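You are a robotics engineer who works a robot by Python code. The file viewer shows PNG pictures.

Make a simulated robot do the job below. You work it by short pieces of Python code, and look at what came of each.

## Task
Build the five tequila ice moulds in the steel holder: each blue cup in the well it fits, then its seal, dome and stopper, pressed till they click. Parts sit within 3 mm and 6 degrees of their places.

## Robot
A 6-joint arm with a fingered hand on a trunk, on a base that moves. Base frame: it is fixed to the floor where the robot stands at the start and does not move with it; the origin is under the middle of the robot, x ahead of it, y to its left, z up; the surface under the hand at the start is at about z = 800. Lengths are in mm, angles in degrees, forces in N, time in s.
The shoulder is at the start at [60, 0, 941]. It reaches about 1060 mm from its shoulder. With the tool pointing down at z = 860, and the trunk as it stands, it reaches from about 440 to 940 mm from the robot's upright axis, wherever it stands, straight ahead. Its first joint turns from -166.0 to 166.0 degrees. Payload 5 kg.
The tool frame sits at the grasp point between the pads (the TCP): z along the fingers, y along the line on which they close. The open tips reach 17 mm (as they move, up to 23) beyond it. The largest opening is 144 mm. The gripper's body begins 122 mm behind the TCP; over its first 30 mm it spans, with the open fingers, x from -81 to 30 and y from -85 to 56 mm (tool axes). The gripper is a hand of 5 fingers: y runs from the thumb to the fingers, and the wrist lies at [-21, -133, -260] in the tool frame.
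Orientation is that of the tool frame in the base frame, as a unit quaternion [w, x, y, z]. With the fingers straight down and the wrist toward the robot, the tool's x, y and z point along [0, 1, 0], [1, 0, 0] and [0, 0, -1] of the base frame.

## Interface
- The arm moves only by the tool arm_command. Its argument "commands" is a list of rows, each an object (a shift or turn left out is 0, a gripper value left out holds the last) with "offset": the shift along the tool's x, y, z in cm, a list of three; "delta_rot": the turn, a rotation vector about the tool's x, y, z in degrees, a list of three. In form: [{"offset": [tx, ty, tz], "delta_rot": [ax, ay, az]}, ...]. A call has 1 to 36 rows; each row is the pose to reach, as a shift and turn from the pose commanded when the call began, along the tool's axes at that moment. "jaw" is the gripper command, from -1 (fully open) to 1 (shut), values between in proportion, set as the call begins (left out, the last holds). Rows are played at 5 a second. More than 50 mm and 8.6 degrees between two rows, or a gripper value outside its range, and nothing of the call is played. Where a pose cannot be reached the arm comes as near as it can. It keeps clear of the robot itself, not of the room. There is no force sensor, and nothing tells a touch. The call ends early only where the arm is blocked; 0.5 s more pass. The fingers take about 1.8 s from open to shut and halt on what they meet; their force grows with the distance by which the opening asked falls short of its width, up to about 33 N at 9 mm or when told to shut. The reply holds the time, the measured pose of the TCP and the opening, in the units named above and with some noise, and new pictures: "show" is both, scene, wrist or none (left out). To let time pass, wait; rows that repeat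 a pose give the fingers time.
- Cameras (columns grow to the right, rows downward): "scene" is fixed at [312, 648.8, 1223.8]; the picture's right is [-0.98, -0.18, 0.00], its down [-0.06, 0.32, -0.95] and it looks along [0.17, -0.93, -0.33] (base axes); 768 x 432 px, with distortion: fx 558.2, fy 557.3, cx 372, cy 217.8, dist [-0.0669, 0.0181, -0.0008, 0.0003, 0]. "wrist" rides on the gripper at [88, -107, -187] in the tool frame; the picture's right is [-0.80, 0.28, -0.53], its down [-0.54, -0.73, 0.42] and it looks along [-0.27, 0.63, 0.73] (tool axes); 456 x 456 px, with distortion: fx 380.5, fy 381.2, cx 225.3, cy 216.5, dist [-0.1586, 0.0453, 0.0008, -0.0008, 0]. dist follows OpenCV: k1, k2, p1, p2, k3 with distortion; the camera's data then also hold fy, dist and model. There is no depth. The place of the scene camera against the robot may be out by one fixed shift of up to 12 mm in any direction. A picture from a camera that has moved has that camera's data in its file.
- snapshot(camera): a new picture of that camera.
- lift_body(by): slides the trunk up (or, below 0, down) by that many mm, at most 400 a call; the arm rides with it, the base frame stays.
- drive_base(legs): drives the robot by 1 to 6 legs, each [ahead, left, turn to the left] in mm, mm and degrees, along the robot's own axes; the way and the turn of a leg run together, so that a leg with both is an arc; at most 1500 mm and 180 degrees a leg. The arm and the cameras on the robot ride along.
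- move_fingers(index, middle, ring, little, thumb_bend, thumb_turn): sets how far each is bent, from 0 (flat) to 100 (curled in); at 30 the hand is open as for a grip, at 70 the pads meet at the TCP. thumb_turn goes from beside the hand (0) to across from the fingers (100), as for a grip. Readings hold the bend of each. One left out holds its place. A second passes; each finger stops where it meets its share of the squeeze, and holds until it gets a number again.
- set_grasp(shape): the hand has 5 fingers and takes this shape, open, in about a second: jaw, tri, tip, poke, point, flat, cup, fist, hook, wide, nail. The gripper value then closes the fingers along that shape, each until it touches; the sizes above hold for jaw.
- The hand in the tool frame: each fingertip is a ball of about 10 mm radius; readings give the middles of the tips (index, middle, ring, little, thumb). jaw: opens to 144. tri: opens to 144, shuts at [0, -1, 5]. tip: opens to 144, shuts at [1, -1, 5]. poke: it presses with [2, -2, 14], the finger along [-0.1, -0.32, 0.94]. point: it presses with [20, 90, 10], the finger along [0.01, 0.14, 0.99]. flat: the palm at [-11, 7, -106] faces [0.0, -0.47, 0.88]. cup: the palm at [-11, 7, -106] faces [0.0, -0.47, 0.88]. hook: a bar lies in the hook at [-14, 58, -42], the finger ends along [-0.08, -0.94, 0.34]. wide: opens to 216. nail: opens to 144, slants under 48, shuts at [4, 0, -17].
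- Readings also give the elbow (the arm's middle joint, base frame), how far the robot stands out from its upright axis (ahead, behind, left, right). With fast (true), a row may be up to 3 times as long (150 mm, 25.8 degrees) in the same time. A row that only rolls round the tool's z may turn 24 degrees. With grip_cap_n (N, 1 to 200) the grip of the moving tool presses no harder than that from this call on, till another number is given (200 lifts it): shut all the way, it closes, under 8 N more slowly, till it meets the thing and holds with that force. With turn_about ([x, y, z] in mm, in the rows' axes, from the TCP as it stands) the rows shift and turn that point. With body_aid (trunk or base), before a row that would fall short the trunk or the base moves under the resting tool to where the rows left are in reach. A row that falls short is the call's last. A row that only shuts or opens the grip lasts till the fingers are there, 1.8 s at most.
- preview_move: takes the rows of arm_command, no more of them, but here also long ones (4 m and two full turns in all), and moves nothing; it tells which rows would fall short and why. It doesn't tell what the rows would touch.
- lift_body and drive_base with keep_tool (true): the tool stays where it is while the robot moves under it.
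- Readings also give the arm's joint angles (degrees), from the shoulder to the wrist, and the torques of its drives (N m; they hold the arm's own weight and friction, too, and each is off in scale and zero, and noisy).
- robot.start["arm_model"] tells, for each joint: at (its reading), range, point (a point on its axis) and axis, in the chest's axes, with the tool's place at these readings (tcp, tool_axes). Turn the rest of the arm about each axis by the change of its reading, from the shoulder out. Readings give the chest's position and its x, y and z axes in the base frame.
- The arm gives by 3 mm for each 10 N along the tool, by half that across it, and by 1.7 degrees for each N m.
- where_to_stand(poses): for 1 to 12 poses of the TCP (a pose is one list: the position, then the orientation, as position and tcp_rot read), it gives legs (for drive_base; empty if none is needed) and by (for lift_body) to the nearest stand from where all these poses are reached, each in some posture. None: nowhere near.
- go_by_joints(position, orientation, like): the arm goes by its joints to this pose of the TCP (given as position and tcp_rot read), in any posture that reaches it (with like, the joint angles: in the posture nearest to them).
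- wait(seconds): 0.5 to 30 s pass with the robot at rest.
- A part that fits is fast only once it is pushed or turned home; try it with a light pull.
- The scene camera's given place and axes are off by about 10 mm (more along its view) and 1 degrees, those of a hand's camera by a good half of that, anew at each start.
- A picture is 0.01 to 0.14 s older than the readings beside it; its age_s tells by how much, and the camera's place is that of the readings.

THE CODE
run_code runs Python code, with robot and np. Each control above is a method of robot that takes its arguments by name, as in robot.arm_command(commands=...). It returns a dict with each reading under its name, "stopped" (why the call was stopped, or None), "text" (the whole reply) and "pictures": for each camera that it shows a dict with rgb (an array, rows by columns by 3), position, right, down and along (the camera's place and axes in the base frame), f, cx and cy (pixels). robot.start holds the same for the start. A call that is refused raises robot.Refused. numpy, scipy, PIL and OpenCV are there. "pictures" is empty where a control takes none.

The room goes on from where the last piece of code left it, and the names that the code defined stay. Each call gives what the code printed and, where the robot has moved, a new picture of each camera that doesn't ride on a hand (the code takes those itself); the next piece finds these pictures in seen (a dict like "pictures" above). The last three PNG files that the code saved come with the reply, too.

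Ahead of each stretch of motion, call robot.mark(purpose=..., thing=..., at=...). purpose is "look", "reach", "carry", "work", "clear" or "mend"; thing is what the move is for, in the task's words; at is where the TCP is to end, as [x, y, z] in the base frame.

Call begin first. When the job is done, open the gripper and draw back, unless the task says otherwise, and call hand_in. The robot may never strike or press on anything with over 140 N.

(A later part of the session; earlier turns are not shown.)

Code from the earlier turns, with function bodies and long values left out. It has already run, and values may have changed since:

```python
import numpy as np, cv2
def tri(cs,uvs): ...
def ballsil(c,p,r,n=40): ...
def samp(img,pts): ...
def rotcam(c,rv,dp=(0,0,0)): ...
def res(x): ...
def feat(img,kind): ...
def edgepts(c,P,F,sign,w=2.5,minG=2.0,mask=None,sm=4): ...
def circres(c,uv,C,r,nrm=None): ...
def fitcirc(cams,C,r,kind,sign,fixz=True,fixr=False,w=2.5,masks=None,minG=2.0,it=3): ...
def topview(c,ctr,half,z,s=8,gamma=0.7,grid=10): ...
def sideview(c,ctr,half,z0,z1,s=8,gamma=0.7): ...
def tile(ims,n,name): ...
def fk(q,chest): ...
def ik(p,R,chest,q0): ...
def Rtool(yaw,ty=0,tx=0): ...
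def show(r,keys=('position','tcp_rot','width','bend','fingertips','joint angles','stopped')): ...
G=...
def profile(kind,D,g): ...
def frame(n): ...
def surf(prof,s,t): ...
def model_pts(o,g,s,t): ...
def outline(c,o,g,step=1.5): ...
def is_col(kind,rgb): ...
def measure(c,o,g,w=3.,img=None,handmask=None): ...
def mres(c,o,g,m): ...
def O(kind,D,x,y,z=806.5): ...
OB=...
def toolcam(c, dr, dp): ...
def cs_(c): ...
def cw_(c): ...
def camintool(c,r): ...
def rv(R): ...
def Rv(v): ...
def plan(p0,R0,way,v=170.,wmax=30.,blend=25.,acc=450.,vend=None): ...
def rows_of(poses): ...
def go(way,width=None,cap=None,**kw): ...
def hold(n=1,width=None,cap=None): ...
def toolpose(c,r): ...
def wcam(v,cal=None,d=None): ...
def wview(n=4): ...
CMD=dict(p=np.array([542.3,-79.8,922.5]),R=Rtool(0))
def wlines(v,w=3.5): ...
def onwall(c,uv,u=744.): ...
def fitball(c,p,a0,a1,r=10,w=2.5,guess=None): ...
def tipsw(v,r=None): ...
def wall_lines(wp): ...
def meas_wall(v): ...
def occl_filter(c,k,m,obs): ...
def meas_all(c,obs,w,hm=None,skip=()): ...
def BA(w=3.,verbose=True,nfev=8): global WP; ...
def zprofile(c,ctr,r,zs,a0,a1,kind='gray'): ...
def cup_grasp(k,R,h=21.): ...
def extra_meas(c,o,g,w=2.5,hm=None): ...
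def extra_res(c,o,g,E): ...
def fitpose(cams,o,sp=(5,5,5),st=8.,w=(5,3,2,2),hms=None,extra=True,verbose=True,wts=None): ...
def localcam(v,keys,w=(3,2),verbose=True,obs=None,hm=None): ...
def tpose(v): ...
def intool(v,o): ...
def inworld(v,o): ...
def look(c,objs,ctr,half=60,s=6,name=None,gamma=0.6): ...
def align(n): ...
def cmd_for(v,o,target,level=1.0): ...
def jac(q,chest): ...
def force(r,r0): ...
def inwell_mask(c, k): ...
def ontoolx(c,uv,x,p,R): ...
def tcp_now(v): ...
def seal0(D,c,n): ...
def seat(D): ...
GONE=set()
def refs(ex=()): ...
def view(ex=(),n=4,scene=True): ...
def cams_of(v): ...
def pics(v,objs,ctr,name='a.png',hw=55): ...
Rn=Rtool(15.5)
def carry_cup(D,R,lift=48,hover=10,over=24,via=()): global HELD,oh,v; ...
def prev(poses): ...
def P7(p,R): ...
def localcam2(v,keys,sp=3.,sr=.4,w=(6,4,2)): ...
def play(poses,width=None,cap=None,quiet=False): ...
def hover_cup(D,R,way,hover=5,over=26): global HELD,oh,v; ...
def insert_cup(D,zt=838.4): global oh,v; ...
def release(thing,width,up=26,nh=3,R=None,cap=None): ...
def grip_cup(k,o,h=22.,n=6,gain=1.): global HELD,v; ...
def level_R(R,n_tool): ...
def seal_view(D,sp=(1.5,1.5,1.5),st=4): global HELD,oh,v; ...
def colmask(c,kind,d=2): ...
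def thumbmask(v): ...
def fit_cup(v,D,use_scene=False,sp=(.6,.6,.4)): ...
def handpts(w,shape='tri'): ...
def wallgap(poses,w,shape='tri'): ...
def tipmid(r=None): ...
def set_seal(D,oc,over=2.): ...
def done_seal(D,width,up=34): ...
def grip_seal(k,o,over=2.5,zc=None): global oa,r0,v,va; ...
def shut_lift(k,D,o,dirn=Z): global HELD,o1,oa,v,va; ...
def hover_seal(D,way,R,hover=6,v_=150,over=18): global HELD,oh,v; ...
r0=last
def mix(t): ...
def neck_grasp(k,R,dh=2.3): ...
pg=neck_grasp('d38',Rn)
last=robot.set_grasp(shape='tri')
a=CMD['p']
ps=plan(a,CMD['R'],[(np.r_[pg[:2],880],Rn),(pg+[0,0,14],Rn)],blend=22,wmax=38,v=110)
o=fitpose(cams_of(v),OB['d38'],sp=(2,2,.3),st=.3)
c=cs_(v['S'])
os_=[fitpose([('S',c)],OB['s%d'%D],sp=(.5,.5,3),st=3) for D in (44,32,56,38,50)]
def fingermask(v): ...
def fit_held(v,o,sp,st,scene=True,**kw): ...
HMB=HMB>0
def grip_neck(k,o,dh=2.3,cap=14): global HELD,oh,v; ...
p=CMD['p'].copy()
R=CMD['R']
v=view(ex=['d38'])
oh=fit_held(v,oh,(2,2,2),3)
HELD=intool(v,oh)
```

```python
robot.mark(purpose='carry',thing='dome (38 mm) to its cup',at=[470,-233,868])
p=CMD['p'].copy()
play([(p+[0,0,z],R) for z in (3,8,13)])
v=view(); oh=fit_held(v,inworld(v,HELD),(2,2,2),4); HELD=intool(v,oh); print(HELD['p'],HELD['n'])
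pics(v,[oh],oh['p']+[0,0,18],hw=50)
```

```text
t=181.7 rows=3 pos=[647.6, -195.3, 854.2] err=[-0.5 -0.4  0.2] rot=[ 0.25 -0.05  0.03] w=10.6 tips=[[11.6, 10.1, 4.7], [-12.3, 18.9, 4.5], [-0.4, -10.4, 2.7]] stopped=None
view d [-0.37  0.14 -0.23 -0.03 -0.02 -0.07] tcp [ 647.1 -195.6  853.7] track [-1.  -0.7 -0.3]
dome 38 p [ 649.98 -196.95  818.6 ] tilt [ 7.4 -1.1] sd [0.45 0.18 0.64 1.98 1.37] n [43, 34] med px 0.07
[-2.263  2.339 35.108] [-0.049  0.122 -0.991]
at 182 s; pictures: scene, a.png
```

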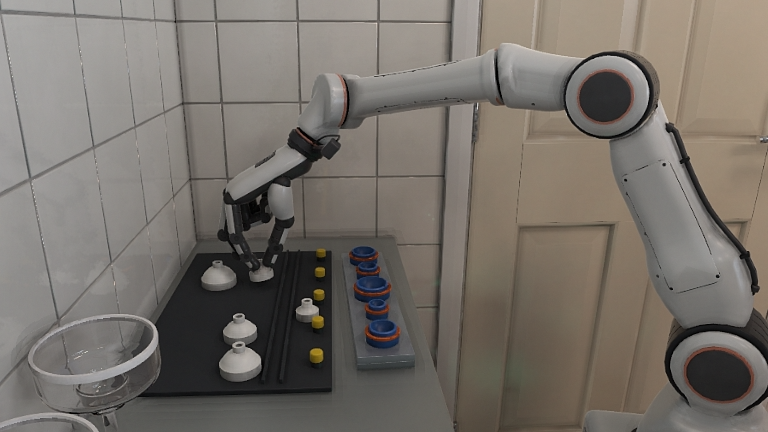

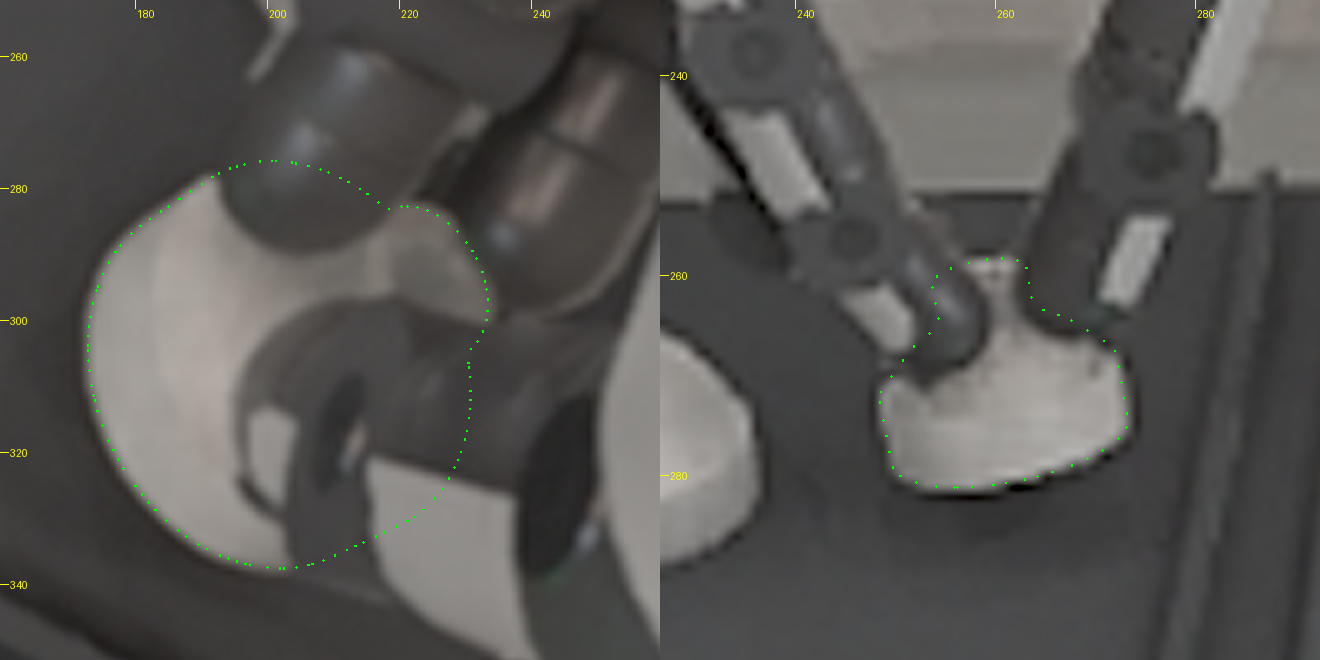

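```python
robot.mark(purpose='mend',thing='dome (38 mm), set it down and take it by the skirt',at=[648,-195,827])
p=CMD['p'].copy(); R=CMD['R']
play([(p+[0,0,z],R) for z in (-4,-9,-11.5)])
p=CMD['p'].copy()
Rd=Rtool(-48,0,-1.3)
ps=[(p,R)]*2+plan(p,R,[(p+[0,0,8],Rtool(5)),(p+[1.5,1,4],Rd)],wmax=38,v=100,blend=30); print(len(ps))
play(ps,width=58)
v=view(); o=fit_held(v,OB['d38'],(4,4,.3),.5,w=(8,4,2,2)); print(intool(v,o)['p']); pics(v,[o],o['p']+[0,0,15],hw=60)
```

```text
t=182.8 rows=3 pos=[646.7, -196.5, 845.3] err=[-1.4 -1.6  2.8] rot=[ 0.18 -0.14  0.03] w=9.9 tips=[[12.0, 9.8, 3.7], [-11.6, 17.7, 4.8], [-0.4, -10.4, 2.7]] stopped=None
12
t=186.9 rows=12 pos=[649.4, -193.6, 847.1] err=[-0.2  0.3  0.6] rot=[ 0.08 -0.33 -0.27] w=58.4 tips=[[11.9, 39.2, 5.7], [-13.8, 38.4, 5.2], [0.1, -40.5, 4.5]] stopped=None
view d [ 0.19  0.06  0.04  0.02 -0.06 -0.05] tcp [ 649.6 -193.7  847.1] track [0.  0.2 0.7]
dome 38 p [ 651.77 -198.03  807.42] tilt [-0.1 -0.1] sd [0.09 0.24 0.27 0.31 0.29] n [64, 18] med px 0.08
[-1.526  3.577 39.819]
at 187 s; pictures: scene, a.png
```

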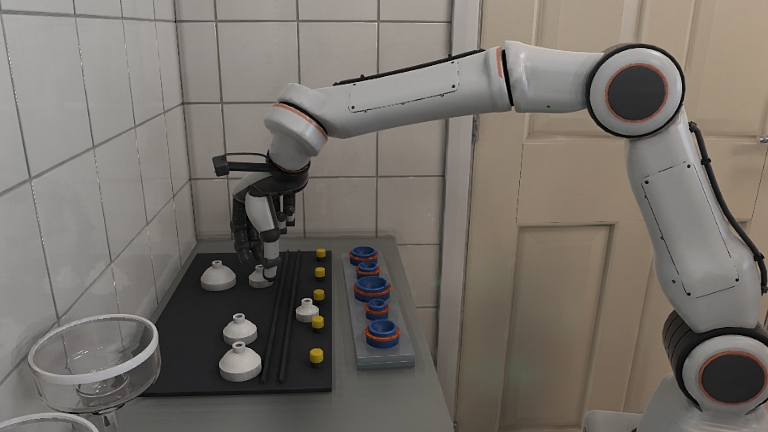

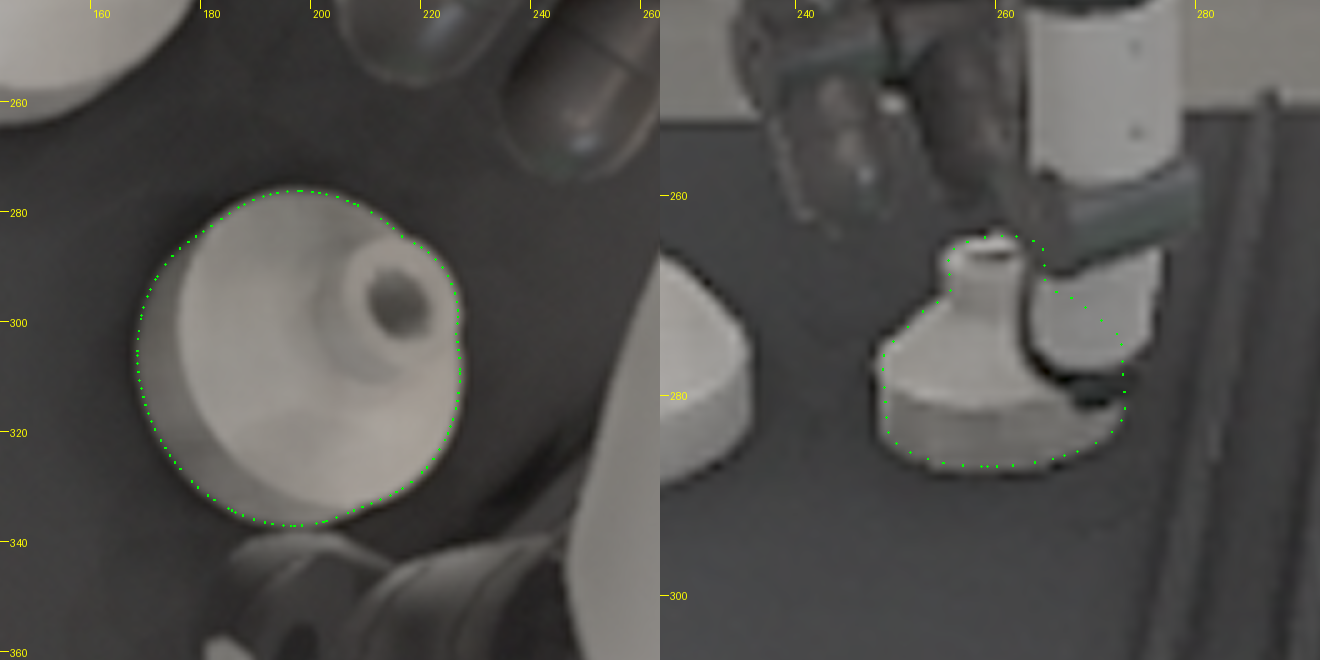

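```python
def grip_skirt(k,o,zt=825.7,cap=12):
    global v,HELD,oh,r0
    R=CMD['R']; r0=last; r=o['D']/2+1.3; yc=((r+11)-np.sqrt((r+10)**2-12.4**2))/2
    tg=o['p']-R@np.array([-0.6,yc+0.3,18.3]); tg[2]=zt; d=tg-tcp_now(v); print('move',d.round(1))
    p=CMD['p']+[d[0],d[1],0]
    play([(p+[0,0,z*d[2]],R) for z in (.2,.6,.9,1)]); print(force(last,r0))
    v=view(ex=[k],scene=False); e=tg-tcp_now(v); print('left',e.round(1))
    play([(CMD['p']+e*[.7,.7,.8],R)]*6,width=0,cap=cap); print(force(last,r0))
    v=view(ex=[k]); oh=fit_held(v,o,(2,2,.5),1.5); HELD=intool(v,oh); print(HELD['p'],HELD['n']); GONE.add(k)
    pics(v,[oh],oh['p']+[0,0,15],hw=55)
grip_skirt('d38',o)
```

```text
move [  0.9  -2.  -21.4]
t=188.0 rows=4 pos=[649.6, -194.0, 826.0] err=[-0.9  1.9  1. ] rot=[ 0.1  -0.08 -0.16] w=58.4 tips=[[11.9, 39.2, 5.7], [-13.8, 38.4, 5.2], [0.1, -40.5, 4.5]] stopped=None
[2.275 0.961 0.085]
view d [-0.51 -1.04 -0.44  0.01 -0.02 -0.02] tcp [ 648.6 -195.5  825.7] track [-1.9  0.4  0.7]
left [ 1.9 -0.2  0. ]
t=189.7 rows=6 pos=[649.0, -194.4, 826.5] err=[-2.8  1.7  1.5] rot=[ 0.02  0.14 -0.06] w=32.5 tips=[[11.8, 24.2, 5.7], [-11.7, 24.7, 5.1], [-0.2, -29.1, 4.3]] stopped=None
[2.099 1.28  1.536]
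view d [ 1.05 -0.24 -0.88  0.04 -0.08 -0.06] tcp [ 650.3 -195.1  825.6] track [-1.5  0.9  0.6]
dome 38 p [ 649.79 -195.39  807.3 ] tilt [-0.6 -0.1] sd [0.24 0.45 0.42 0.55 0.53] n [28, 22] med px 0.11
[-0.575 -0.559 18.32 ] [-0.007  0.016 -1.   ]
at 190 s; pictures: scene, a.png
```

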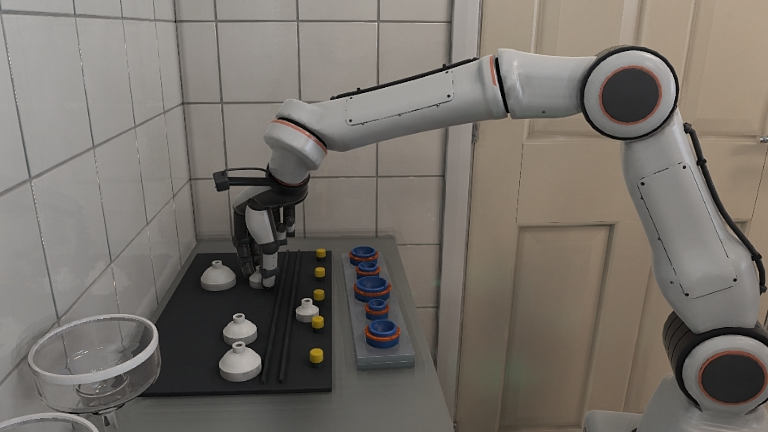

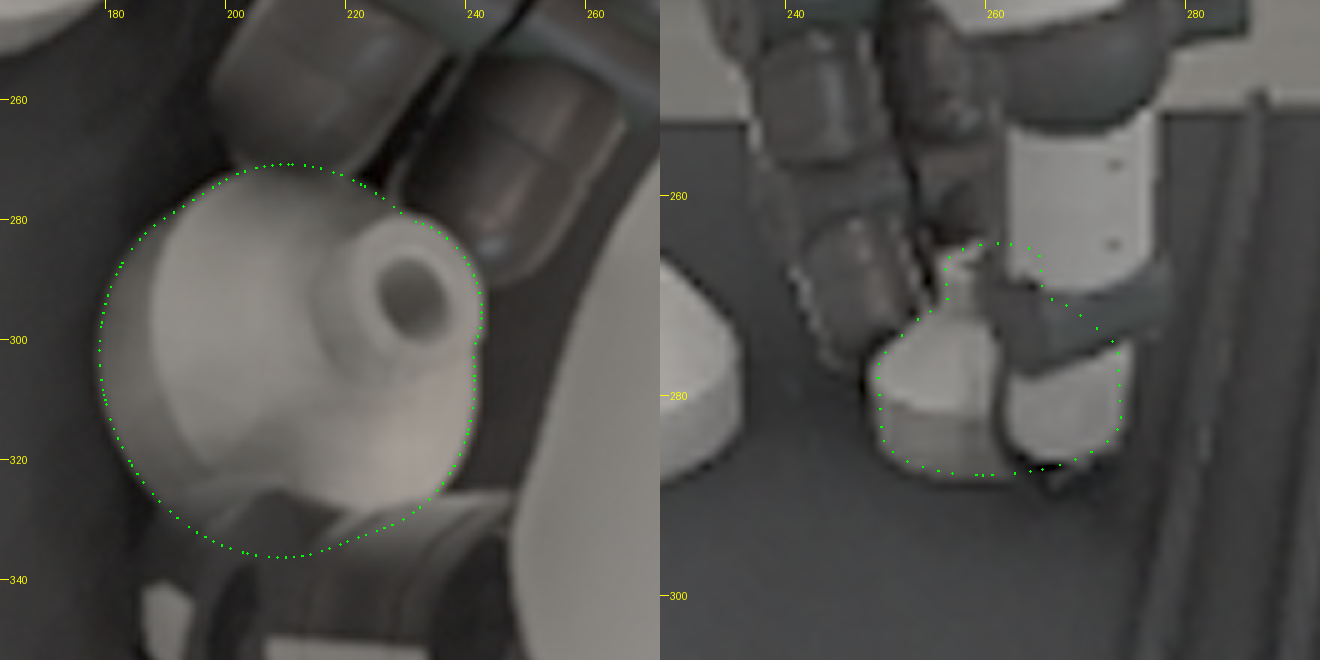

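```python
DOMED=set()
def fit_seal(v,D,dome):
    c=wcam(v); m=np.zeros((456,456),np.uint8)
    cv2.fillPoly(m,[np.round(outline(c,dome,G)[2]).astype(np.int32)],1); m=cv2.dilate(m,np.ones((5,5),np.uint8))>0
    o=dict(kind='seal',D=D,p=np.r_[OB['w%d'%D]['p'][:2],830.3])
    cs=cs_(v['S'])
    out=[]
    for cam,hm in ((('W',c),m|fingermask(v)),(('S',cs),None)):
        out.append(hm)
    return fitpose([('W',c),('S',cs)],o,sp=(.8,.8,.2),st=.3,hms=out,w=(3,2,2))
def dome_view(D,sp=(2,2,2),st=3,seal=True):
    global v,oh,HELD,os_
    c=OB['c%d'%D]
    v=view(); oh=fit_held(v,inworld(v,HELD),sp,st); HELD=intool(v,oh); print('in tool',HELD['p'],HELD['n'],'to cup',(c['p']-oh['p']).round(2))
    if seal: os_=fit_seal(v,D,oh)
    pics(v,[oh]+([os_] if seal else []),oh['p']+[0,0,8],hw=60)
def hover_dome(D,way,R,hover=6,over=18):
    c=OB['c%d'%D]; Rl=level_R(R,HELD['n']); tgt=c['p']+[0,0,29.6+hover]-Rl@HELD['p']+[1.2,0,-1.2]
    robot.mark(purpose='carry',thing=f'dome ({D} mm) to its cup',at=(tgt-[0,0,10]).round().tolist())
    go(list(way)+[(tgt+[0,0,over],Rl),(tgt,Rl)],blend=20,v=170,wmax=38)
    dome_view(D)
a=CMD['p'].copy()
hover_dome(38,[(a+[0,0,44],None)],Rn)
```

```text
t=192.6 rows=12 pos=[470.2, -232.2, 862.1] err=[-3.8  0.6 -0.1] rot=[-0.02 -0.02 -0.13] w=30.8 tips=[[11.4, 21.7, 5.6], [-13.3, 23.2, 5.4], [1.1, -24.7, 3.3]] stopped=None
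view d [ 1.47  0.28  0.5  -0.01 -0.04 -0.13] tcp [ 471.8 -231.8  862.9] track [-2.3  1.   0.6]
dome 38 p [ 474.27 -230.55  840.05] tilt [2.2 3.5] sd [0.47 0.26 0.57 1.86 1.51] n [52, 23] med px 0.29
in tool [ 0.727  2.351 22.856] [ 0.041  0.071 -0.997] to cup [ -1.5   -3.   -30.55]
seal 38 p [ 471.26 -233.82  830.18] tilt [-0.1  0. ] sd [0.25 0.24 0.18 0.3  0.3 ] n [18, 56] med px 0.08
at 193 s; pictures: scene, a.png
```

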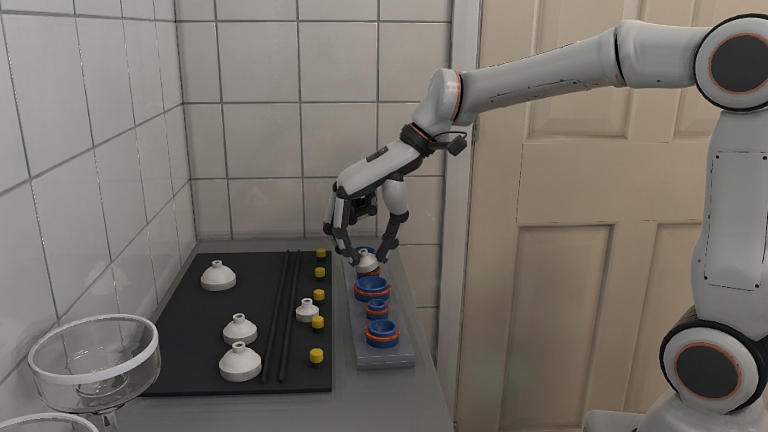

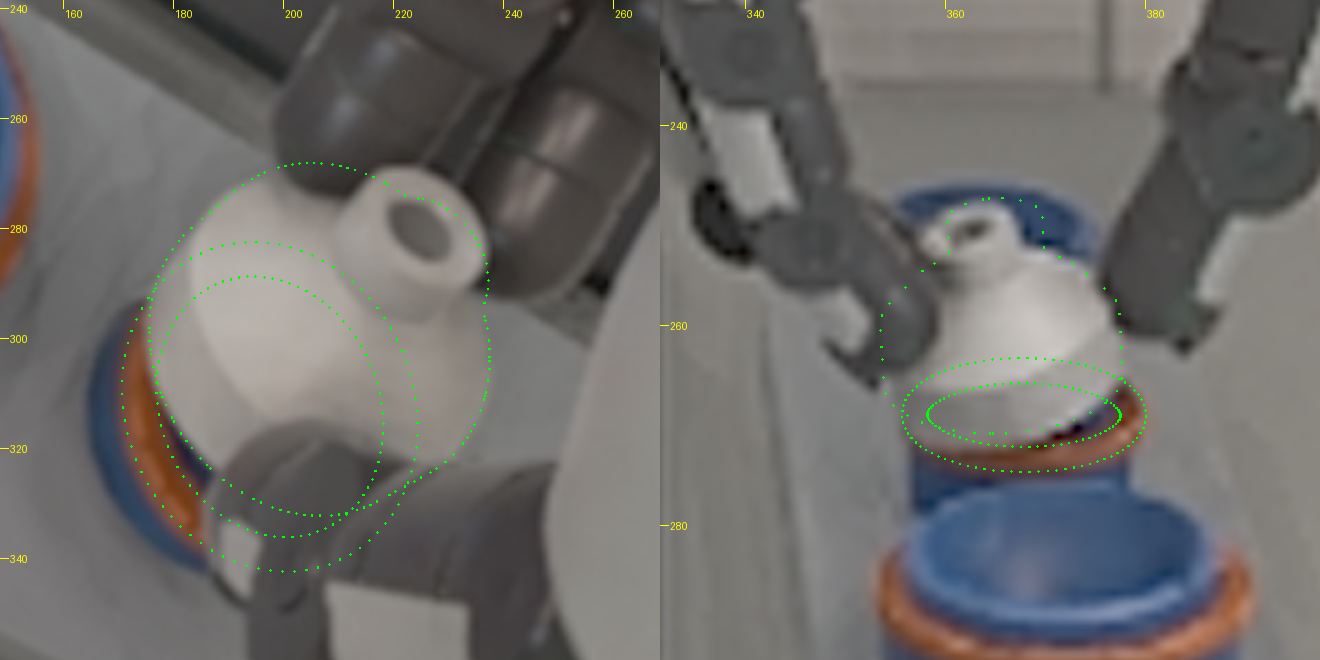

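```python
cw,cs=wcam(v),cs_(v['S'])
top,e=tri([cw,cs],[(224.7,280.3),(362.3,250.5)]); print(top,e)
n=np.array([0.3,0.08,1]); n/=np.linalg.norm(n)
o=dict(OB['d38'],p=top-n*30.3,n=n)
oh=fit_held(v,o,(3,3,3),8,w=(5,3,2,2)); print(intool(v,oh)['p'],intool(v,oh)['n'])
low=oh['p']+20.3*frame(oh['n'])[:,0]; print(low, force(last,r0))
pics(v,[oh],oh['p']+[0,0,8],hw=60)
```

```text
[ 479.321 -225.947  868.689] [0.34591767859241296, 0.1286235710844829]
dome 38 p [ 472.66 -231.77  839.63] tilt [14.2 11.2] sd [0.31 0.14 0.38 0.67 0.43] n [53, 38] med px 0.14
[-0.027  0.472 23.24 ] [ 0.111  0.293 -0.95 ]
[ 492.366 -231.774  834.756] [-15.121   2.436  15.307]
at 193 s; pictures: a.png
```

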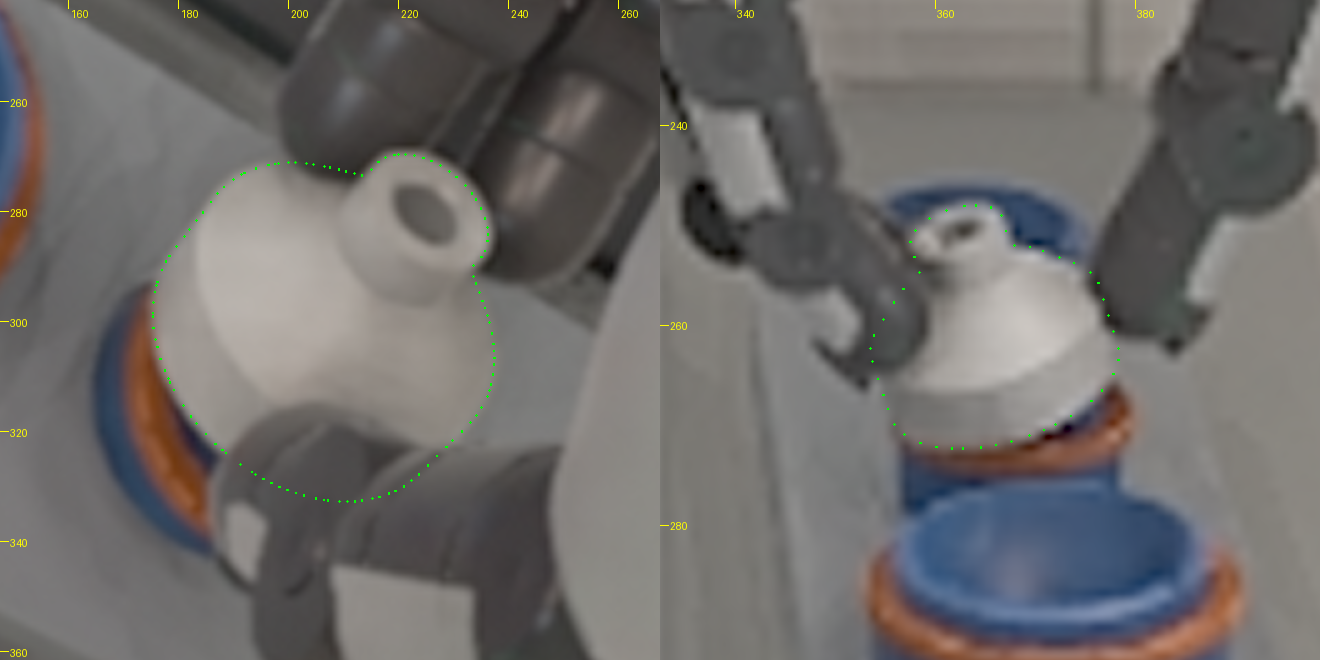

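```python
robot.mark(purpose='mend',thing='dome (38 mm), level it onto the collar',at=[465,-238,859])
p0_,R0_=tpose(v); a=CMD['p'].copy(); Ra=CMD['R'].copy(); A=rv(align(oh['n'])); th=np.linalg.norm(A); dr=oh['n'][:2]/np.linalg.norm(oh['n'][:2])
ctr=np.array([471.6,-233.9]); ps=[]
for f,off,zl in [(0.08,0.9,833.8),(0.35,0.5,834.3),(0.65,0.2,834.8),(0.9,0,835.2),(1.0,0,835.3)]:
    Af=Rv(f*A); c=np.r_[ctr+off*dr,zl+20.3*np.sin(np.radians(th*(1-f)))]
    ps.append((a+(c+Af@(p0_-oh['p'])-p0_),Af@Ra))
print([ (p-a).round(1) for p,R in ps])
HELD=intool(v,oh); r0=last
play(ps,width=0,cap=5); print(force(last,r0))
v=view(); pics(v,[inworld(v,HELD)],oh['p']+[0,0,8],hw=60)
oh=fit_held(v,inworld(v,HELD),(3,3,3),8,w=(7,4,2,2)); print(intool(v,oh)['p'],intool(v,oh)['n'])
pics(v,[oh],oh['p']+[0,0,8],'b.png',hw=60)
```

```text
[array([-0.8, -1.9, -0.2]), array([-2.6, -3.4, -1.5]), array([-4.5, -4.8, -3.3]), array([-6. , -6. , -4.9]), array([-6.5, -6.4, -5.6])]
t=194.5 rows=5 pos=[464.9, -238.3, 858.2] err=[-2.6  0.9  1.6] rot=[ 0.15  0.06 -0.54] w=28.4 tips=[[11.7, 20.3, 5.4], [-12.2, 23.0, 4.5], [0.4, -26.4, 3.5]] stopped=None
[-0.009 -2.583  2.501]
view d [ 0.51 -0.55 -0.17  0.02  0.06 -0.05] tcp [ 465.6 -238.8  858. ] track [-1.9  0.4  1.4]
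dome 38 p [ 471.83 -234.39  834.94] tilt [-0.8 -0.6] sd [0.33 0.1  0.29 0.63 0.42] n [55, 39] med px 0.12
[-0.08   0.092 24.269] [ 0.108  0.277 -0.955]
at 195 s; pictures: scene, a.png, b.png
```

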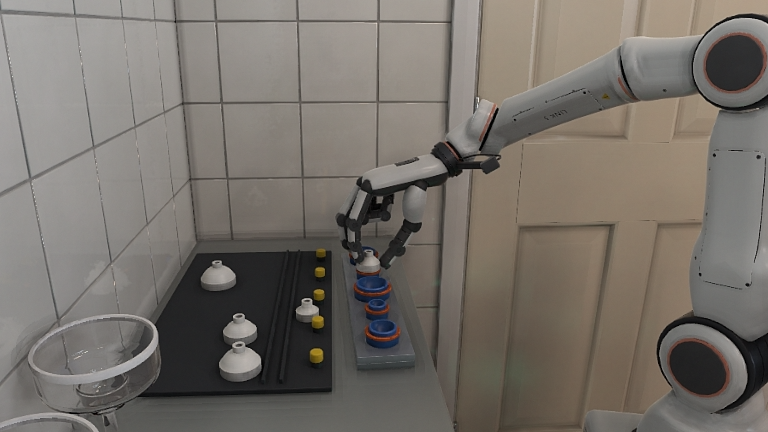

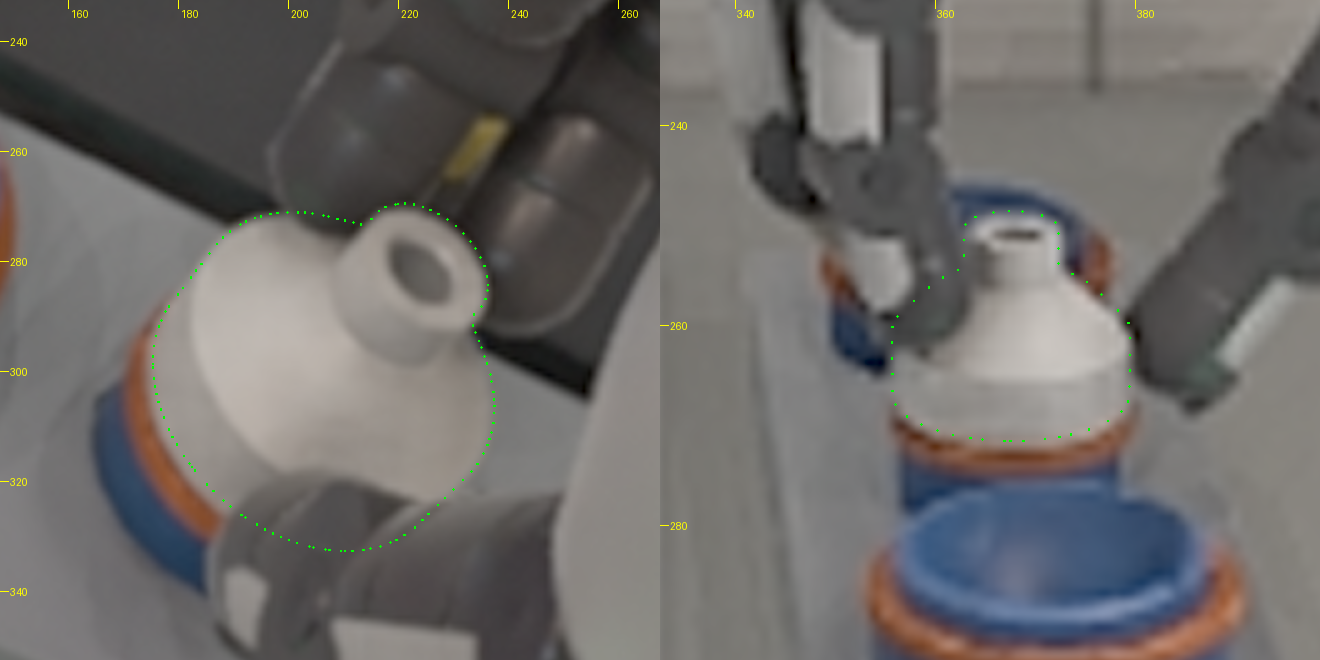

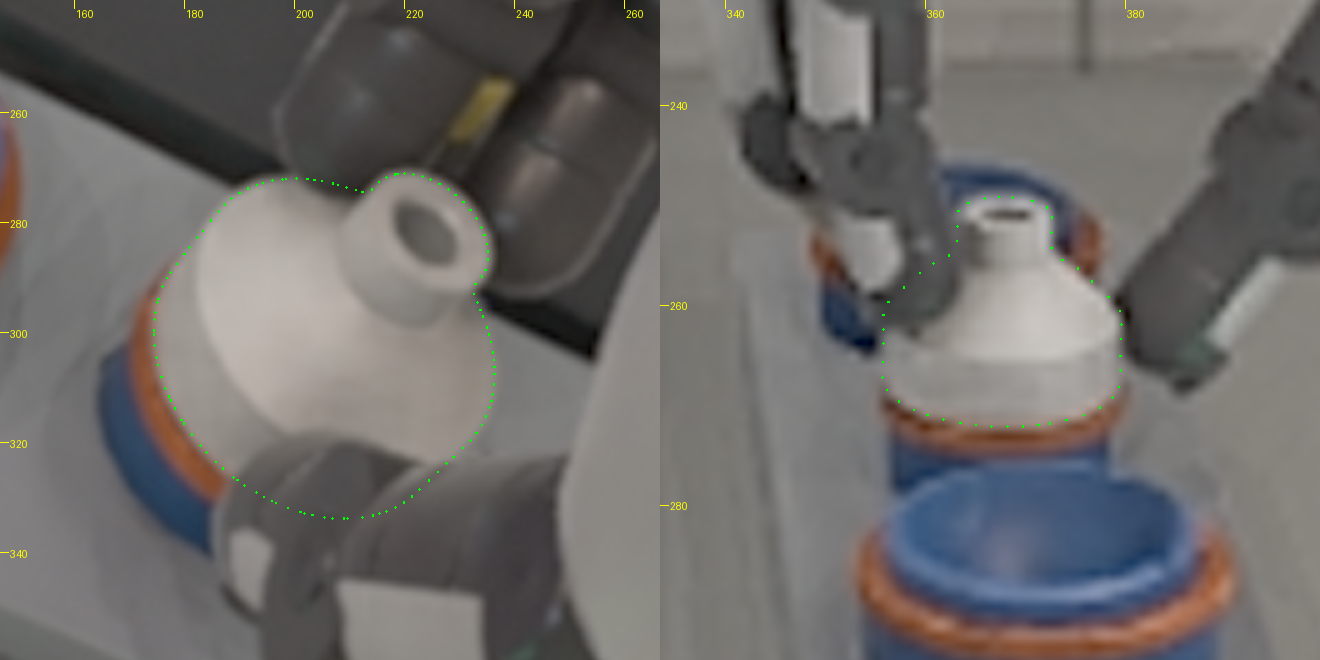

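```python
import inspect
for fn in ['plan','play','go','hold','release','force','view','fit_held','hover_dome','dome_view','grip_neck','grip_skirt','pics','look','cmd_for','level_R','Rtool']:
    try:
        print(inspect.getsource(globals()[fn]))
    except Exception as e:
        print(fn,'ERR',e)
print(CMD)
print(last['text'])
```

```text
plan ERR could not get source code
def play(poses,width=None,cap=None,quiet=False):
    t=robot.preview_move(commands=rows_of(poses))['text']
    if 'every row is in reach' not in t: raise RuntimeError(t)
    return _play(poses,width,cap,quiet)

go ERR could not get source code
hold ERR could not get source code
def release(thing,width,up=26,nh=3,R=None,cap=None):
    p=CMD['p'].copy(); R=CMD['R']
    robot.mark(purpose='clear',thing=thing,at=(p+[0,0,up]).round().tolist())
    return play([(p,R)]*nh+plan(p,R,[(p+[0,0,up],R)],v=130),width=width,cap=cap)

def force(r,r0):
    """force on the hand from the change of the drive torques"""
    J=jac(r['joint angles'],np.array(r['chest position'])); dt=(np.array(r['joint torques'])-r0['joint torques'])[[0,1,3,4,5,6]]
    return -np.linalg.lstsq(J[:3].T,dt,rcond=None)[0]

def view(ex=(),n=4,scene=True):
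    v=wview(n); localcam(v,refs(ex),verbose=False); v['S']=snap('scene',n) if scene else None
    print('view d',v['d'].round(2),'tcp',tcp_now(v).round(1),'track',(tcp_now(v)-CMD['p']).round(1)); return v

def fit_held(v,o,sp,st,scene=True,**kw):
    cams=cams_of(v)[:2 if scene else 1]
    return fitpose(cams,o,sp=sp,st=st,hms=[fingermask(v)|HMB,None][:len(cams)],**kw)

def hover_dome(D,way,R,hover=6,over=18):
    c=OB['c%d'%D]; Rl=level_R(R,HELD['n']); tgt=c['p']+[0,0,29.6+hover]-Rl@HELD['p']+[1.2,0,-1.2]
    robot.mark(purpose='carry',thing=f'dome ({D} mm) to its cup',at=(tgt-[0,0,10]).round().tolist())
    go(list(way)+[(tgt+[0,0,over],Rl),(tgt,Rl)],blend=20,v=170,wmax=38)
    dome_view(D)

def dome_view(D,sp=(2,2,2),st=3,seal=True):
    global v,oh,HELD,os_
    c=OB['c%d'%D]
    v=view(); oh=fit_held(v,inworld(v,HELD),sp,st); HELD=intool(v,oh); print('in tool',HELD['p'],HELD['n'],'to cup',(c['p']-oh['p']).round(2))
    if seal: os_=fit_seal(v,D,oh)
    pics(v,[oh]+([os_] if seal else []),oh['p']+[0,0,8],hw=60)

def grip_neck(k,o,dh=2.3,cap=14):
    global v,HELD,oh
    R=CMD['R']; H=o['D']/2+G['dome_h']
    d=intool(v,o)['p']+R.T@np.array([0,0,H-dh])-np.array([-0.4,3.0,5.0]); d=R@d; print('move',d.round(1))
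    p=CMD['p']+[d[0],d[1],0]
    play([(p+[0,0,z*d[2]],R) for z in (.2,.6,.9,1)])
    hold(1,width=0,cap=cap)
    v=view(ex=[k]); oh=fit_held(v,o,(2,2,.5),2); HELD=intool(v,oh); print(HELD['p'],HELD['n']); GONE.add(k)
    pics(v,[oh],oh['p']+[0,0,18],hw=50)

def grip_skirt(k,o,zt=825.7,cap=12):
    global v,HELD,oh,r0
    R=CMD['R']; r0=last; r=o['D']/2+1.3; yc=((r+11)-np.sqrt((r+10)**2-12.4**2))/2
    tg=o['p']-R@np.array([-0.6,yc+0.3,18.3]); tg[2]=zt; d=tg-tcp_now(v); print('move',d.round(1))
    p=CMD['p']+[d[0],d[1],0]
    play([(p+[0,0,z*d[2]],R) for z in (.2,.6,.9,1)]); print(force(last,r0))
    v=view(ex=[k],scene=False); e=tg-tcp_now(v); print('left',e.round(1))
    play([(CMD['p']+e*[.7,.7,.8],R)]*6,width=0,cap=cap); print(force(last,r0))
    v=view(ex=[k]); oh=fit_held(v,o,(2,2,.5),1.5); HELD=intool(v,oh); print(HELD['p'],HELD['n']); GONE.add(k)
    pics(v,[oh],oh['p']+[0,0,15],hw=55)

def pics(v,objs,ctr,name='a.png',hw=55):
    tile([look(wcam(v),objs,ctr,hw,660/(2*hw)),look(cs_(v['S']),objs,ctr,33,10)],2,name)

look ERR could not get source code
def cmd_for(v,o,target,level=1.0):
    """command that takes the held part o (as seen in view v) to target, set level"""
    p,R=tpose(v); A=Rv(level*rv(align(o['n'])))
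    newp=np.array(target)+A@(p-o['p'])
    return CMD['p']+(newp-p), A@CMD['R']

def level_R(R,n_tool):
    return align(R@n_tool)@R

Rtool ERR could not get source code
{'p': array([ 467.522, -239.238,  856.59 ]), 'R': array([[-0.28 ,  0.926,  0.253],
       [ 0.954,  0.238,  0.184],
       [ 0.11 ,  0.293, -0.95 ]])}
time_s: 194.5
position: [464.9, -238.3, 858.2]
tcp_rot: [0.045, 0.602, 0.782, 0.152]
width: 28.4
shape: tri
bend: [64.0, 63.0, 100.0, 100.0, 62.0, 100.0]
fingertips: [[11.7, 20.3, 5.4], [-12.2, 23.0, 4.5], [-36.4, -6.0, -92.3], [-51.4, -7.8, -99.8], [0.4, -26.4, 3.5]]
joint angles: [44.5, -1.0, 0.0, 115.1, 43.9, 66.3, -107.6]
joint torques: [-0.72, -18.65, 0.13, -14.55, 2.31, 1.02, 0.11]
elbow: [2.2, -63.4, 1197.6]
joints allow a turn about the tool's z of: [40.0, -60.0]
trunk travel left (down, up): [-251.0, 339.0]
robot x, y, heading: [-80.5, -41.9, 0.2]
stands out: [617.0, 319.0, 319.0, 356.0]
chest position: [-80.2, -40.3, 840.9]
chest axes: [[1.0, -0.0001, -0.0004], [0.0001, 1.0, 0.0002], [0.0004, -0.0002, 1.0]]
at 195 s; pictures: none, as the robot has not moved
```

```python
dome_view(38,seal=False)
from PIL import Image
Image.fromarray(v['S']['rgb']).resize((1536,864),Image.LANCZOS).save('s.png') if isinstance(v['S'],dict) else print(type(v['S']))
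print(v.keys()); print(G); print(oh)
```

```text
view d [ 0.53 -0.5  -0.17  0.01  0.06 -0.06] tcp [ 465.6 -238.8  858. ] track [-1.9  0.5  1.4]
dome 38 p [ 471.85 -234.37  834.9 ] tilt [-0.7 -0.5] sd [0.33 0.11 0.28 0.62 0.42] n [54, 39] med px 0.13
in tool [-0.114  0.083 24.295] [ 0.109  0.278 -0.954] to cup [  0.92   0.82 -25.4 ]
Traceback (most recent call last):
  File "code104", line 3, in <module>
    Image.fromarray(v['S']['rgb']).resize((1536,864),Image.LANCZOS).save('s.png') if isinstance(v['S'],dict) else print(type(v['S']))
    ~~~~~~~~~~~~~~~^^^^^^^^^^^^^^^
TypeError: Cannot handle this data type: (1, 1, 3), <f4
at 195 s; pictures: a.png
```

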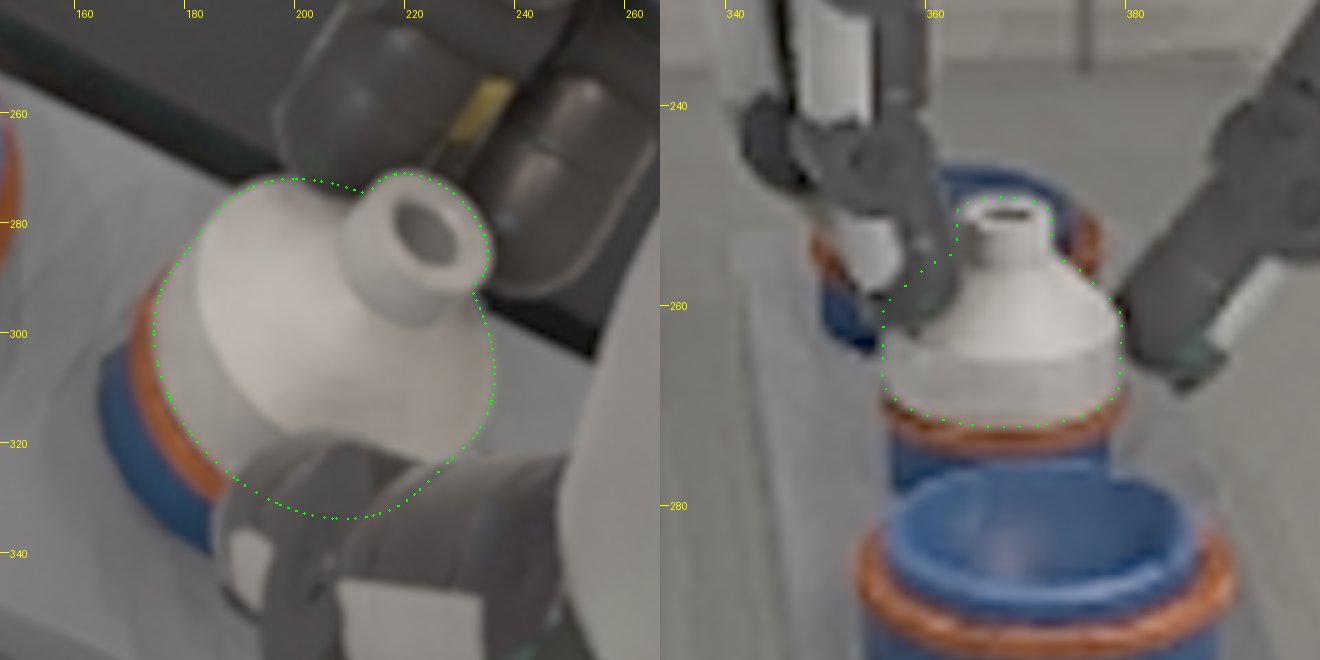

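```python
r0=last
p=CMD['p'].copy(); R=CMD['R']
robot.mark(purpose='work',thing='dome (38 mm): press till it clicks',at=(p-[0,0,7]).round().tolist())
play([(p-[0,0,z],R) for z in (2,4,5.5,6.5)],width=0,cap=8)
print(force(last,r0), last['fingertips'], last['position'])
dome_view(38,seal=False)
```

```text
t=195.5 rows=4 pos=[465.7, -238.4, 855.8] err=[-1.8  0.8  5.7] rot=[ 0.1  -0.19 -0.57] w=27.6 tips=[[13.2, 21.1, 4.8], [-12.2, 23.0, 4.5], [-0.6, -25.2, 3.8]] stopped=None
[-1.736  1.908  8.583] [[13.2, 21.1, 4.8], [-12.2, 23.0, 4.5], [-35.8, -6.2, -93.3], [-53.7, -8.3, -100.4], [-0.6, -25.2, 3.8]] [465.7, -238.4, 855.8]
view d [ 0.25 -0.59  0.28  0.09  0.03 -0.04] tcp [ 466.  -239.1  855.9] track [-1.5  0.1  5.8]
dome 38 p [ 472.13 -234.26  834.05] tilt [ 0.5 -0.1] sd [0.34 0.11 0.29 0.64 0.39] n [51, 39] med px 0.11
in tool [ 0.496  0.343 23.24 ] [ 0.109  0.303 -0.947] to cup [  0.65   0.71 -24.55]
at 195 s; pictures: scene, a.png
```

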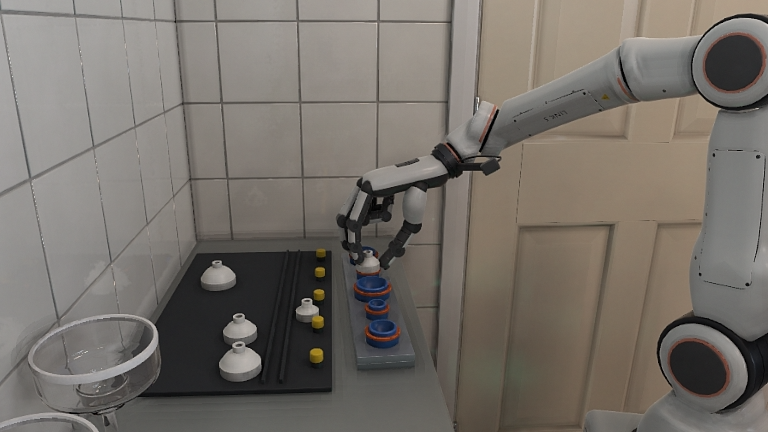

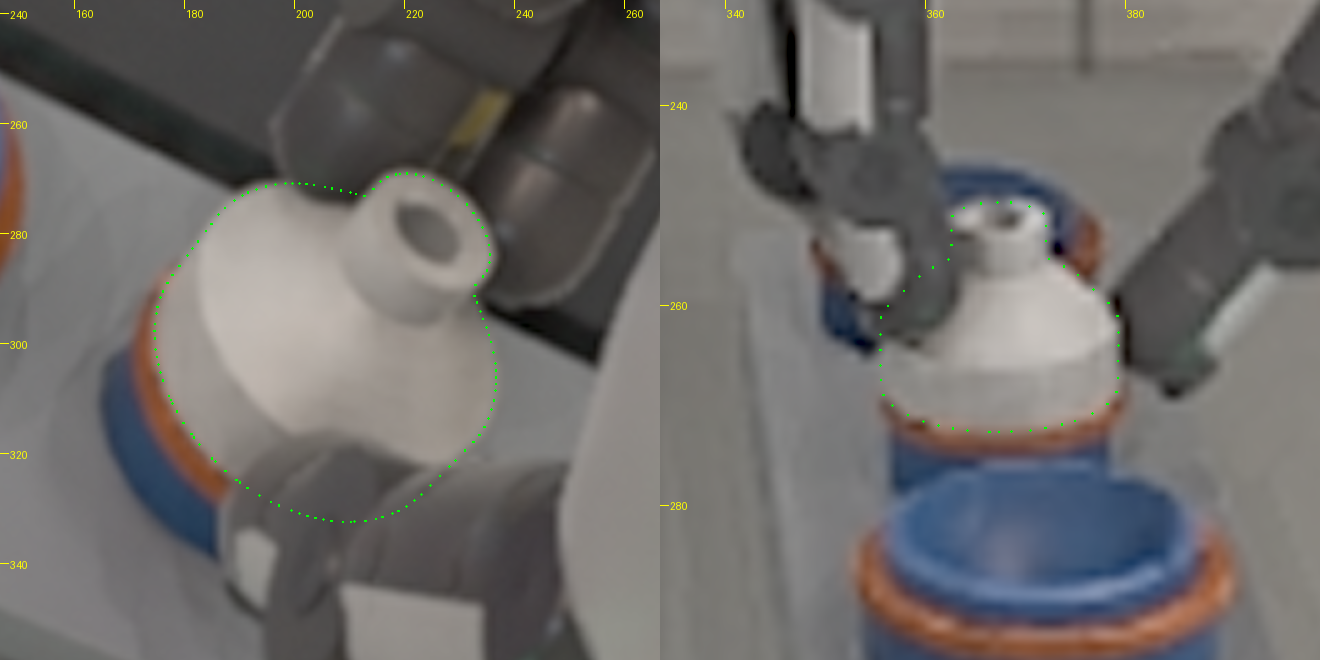

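```python
p=CMD['p'].copy(); R=CMD['R']
play([(p-[0,0,z],R) for z in (2,4,5)],width=0,cap=12)
print(force(last,r0), last['fingertips'], last['position'])
dome_view(38,seal=False)
```

```text
t=196.3 rows=3 pos=[464.5, -237.6, 854.6] err=[-3.   1.6  9.5] rot=[ 0.31 -0.49 -0.57] w=28.7 tips=[[13.6, 21.9, 5.1], [-13.1, 23.5, 4.3], [0.2, -24.7, 2.6]] stopped=None
[ 0.581  1.616 16.841] [[13.6, 21.9, 5.1], [-13.1, 23.5, 4.3], [-35.8, -6.2, -93.3], [-53.7, -8.3, -100.4], [0.2, -24.7, 2.6]] [464.5, -237.6, 854.6]
view d [ 0.68 -0.96  0.4   0.06  0.01 -0.06] tcp [ 465.1 -238.9  854.6] track [-2.4  0.3  9.5]
dome 38 p [ 472.02 -234.16  833.82] tilt [0.9 0.1] sd [0.34 0.11 0.29 0.68 0.41] n [54, 38] med px 0.13
in tool [ 0.314  1.221 22.346] [ 0.112  0.316 -0.942] to cup [  0.75   0.61 -24.32]
at 196 s; pictures: scene, a.png
```

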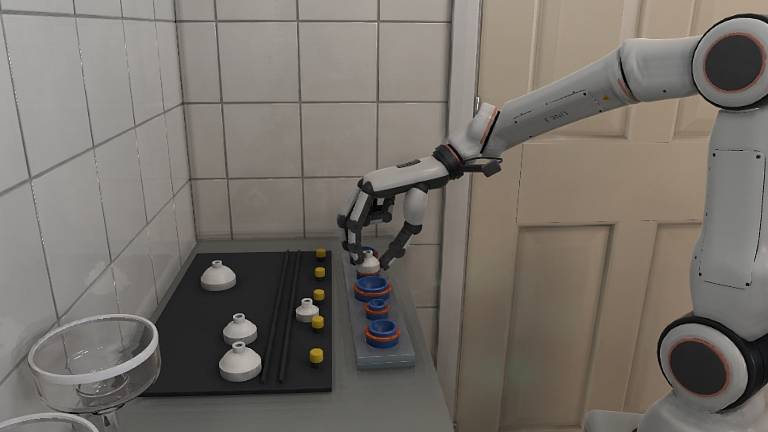

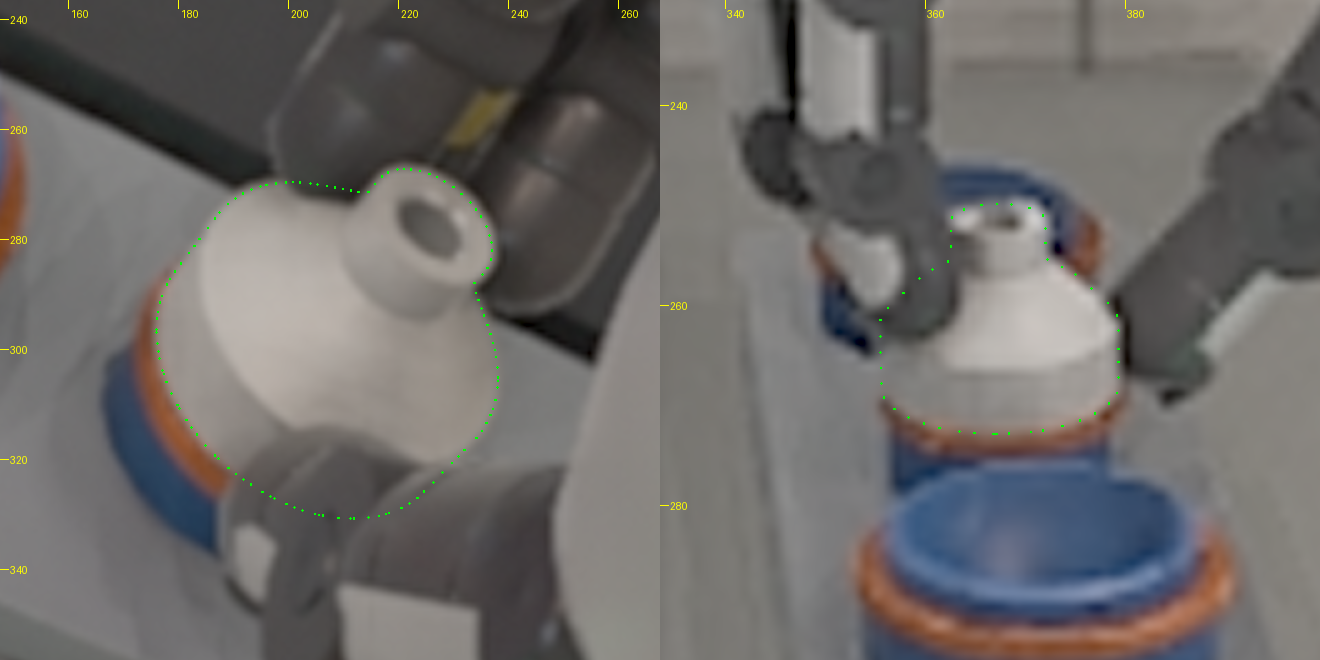

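```python
p=CMD['p'].copy(); R=CMD['R']
play([(p-[0,0,z],R) for z in (2.5,5,7)],width=0,cap=16)
print(force(last,r0), last['fingertips'], last['position'])
dome_view(38,seal=False)
```

```text
t=197.2 rows=3 pos=[465.8, -238.6, 853.5] err=[-1.7  0.6 15.4] rot=[ 0.55 -0.95 -0.65] w=29.2 tips=[[13.2, 23.1, 5.8], [-12.8, 24.9, 5.2], [0.0, -23.4, 2.4]] stopped=None
[-0.559  1.328 27.002] [[13.2, 23.1, 5.8], [-12.8, 24.9, 5.2], [-35.8, -6.2, -93.3], [-53.7, -8.3, -100.4], [0.0, -23.4, 2.4]] [465.8, -238.6, 853.5]
view d [-0.34 -0.64 -0.27  0.03  0.04 -0.01] tcp [ 465.1 -239.6  853.3] track [-2.4 -0.4 15.2]
dome 38 p [ 472.64 -234.3   833.89] tilt [ 0.9 -0. ] sd [0.38 0.11 0.3  0.71 0.38] n [49, 36] med px 0.13
in tool [ 0.81   2.121 21.311] [ 0.111  0.324 -0.939] to cup [  0.13   0.75 -24.39]
at 197 s; pictures: scene, a.png
```

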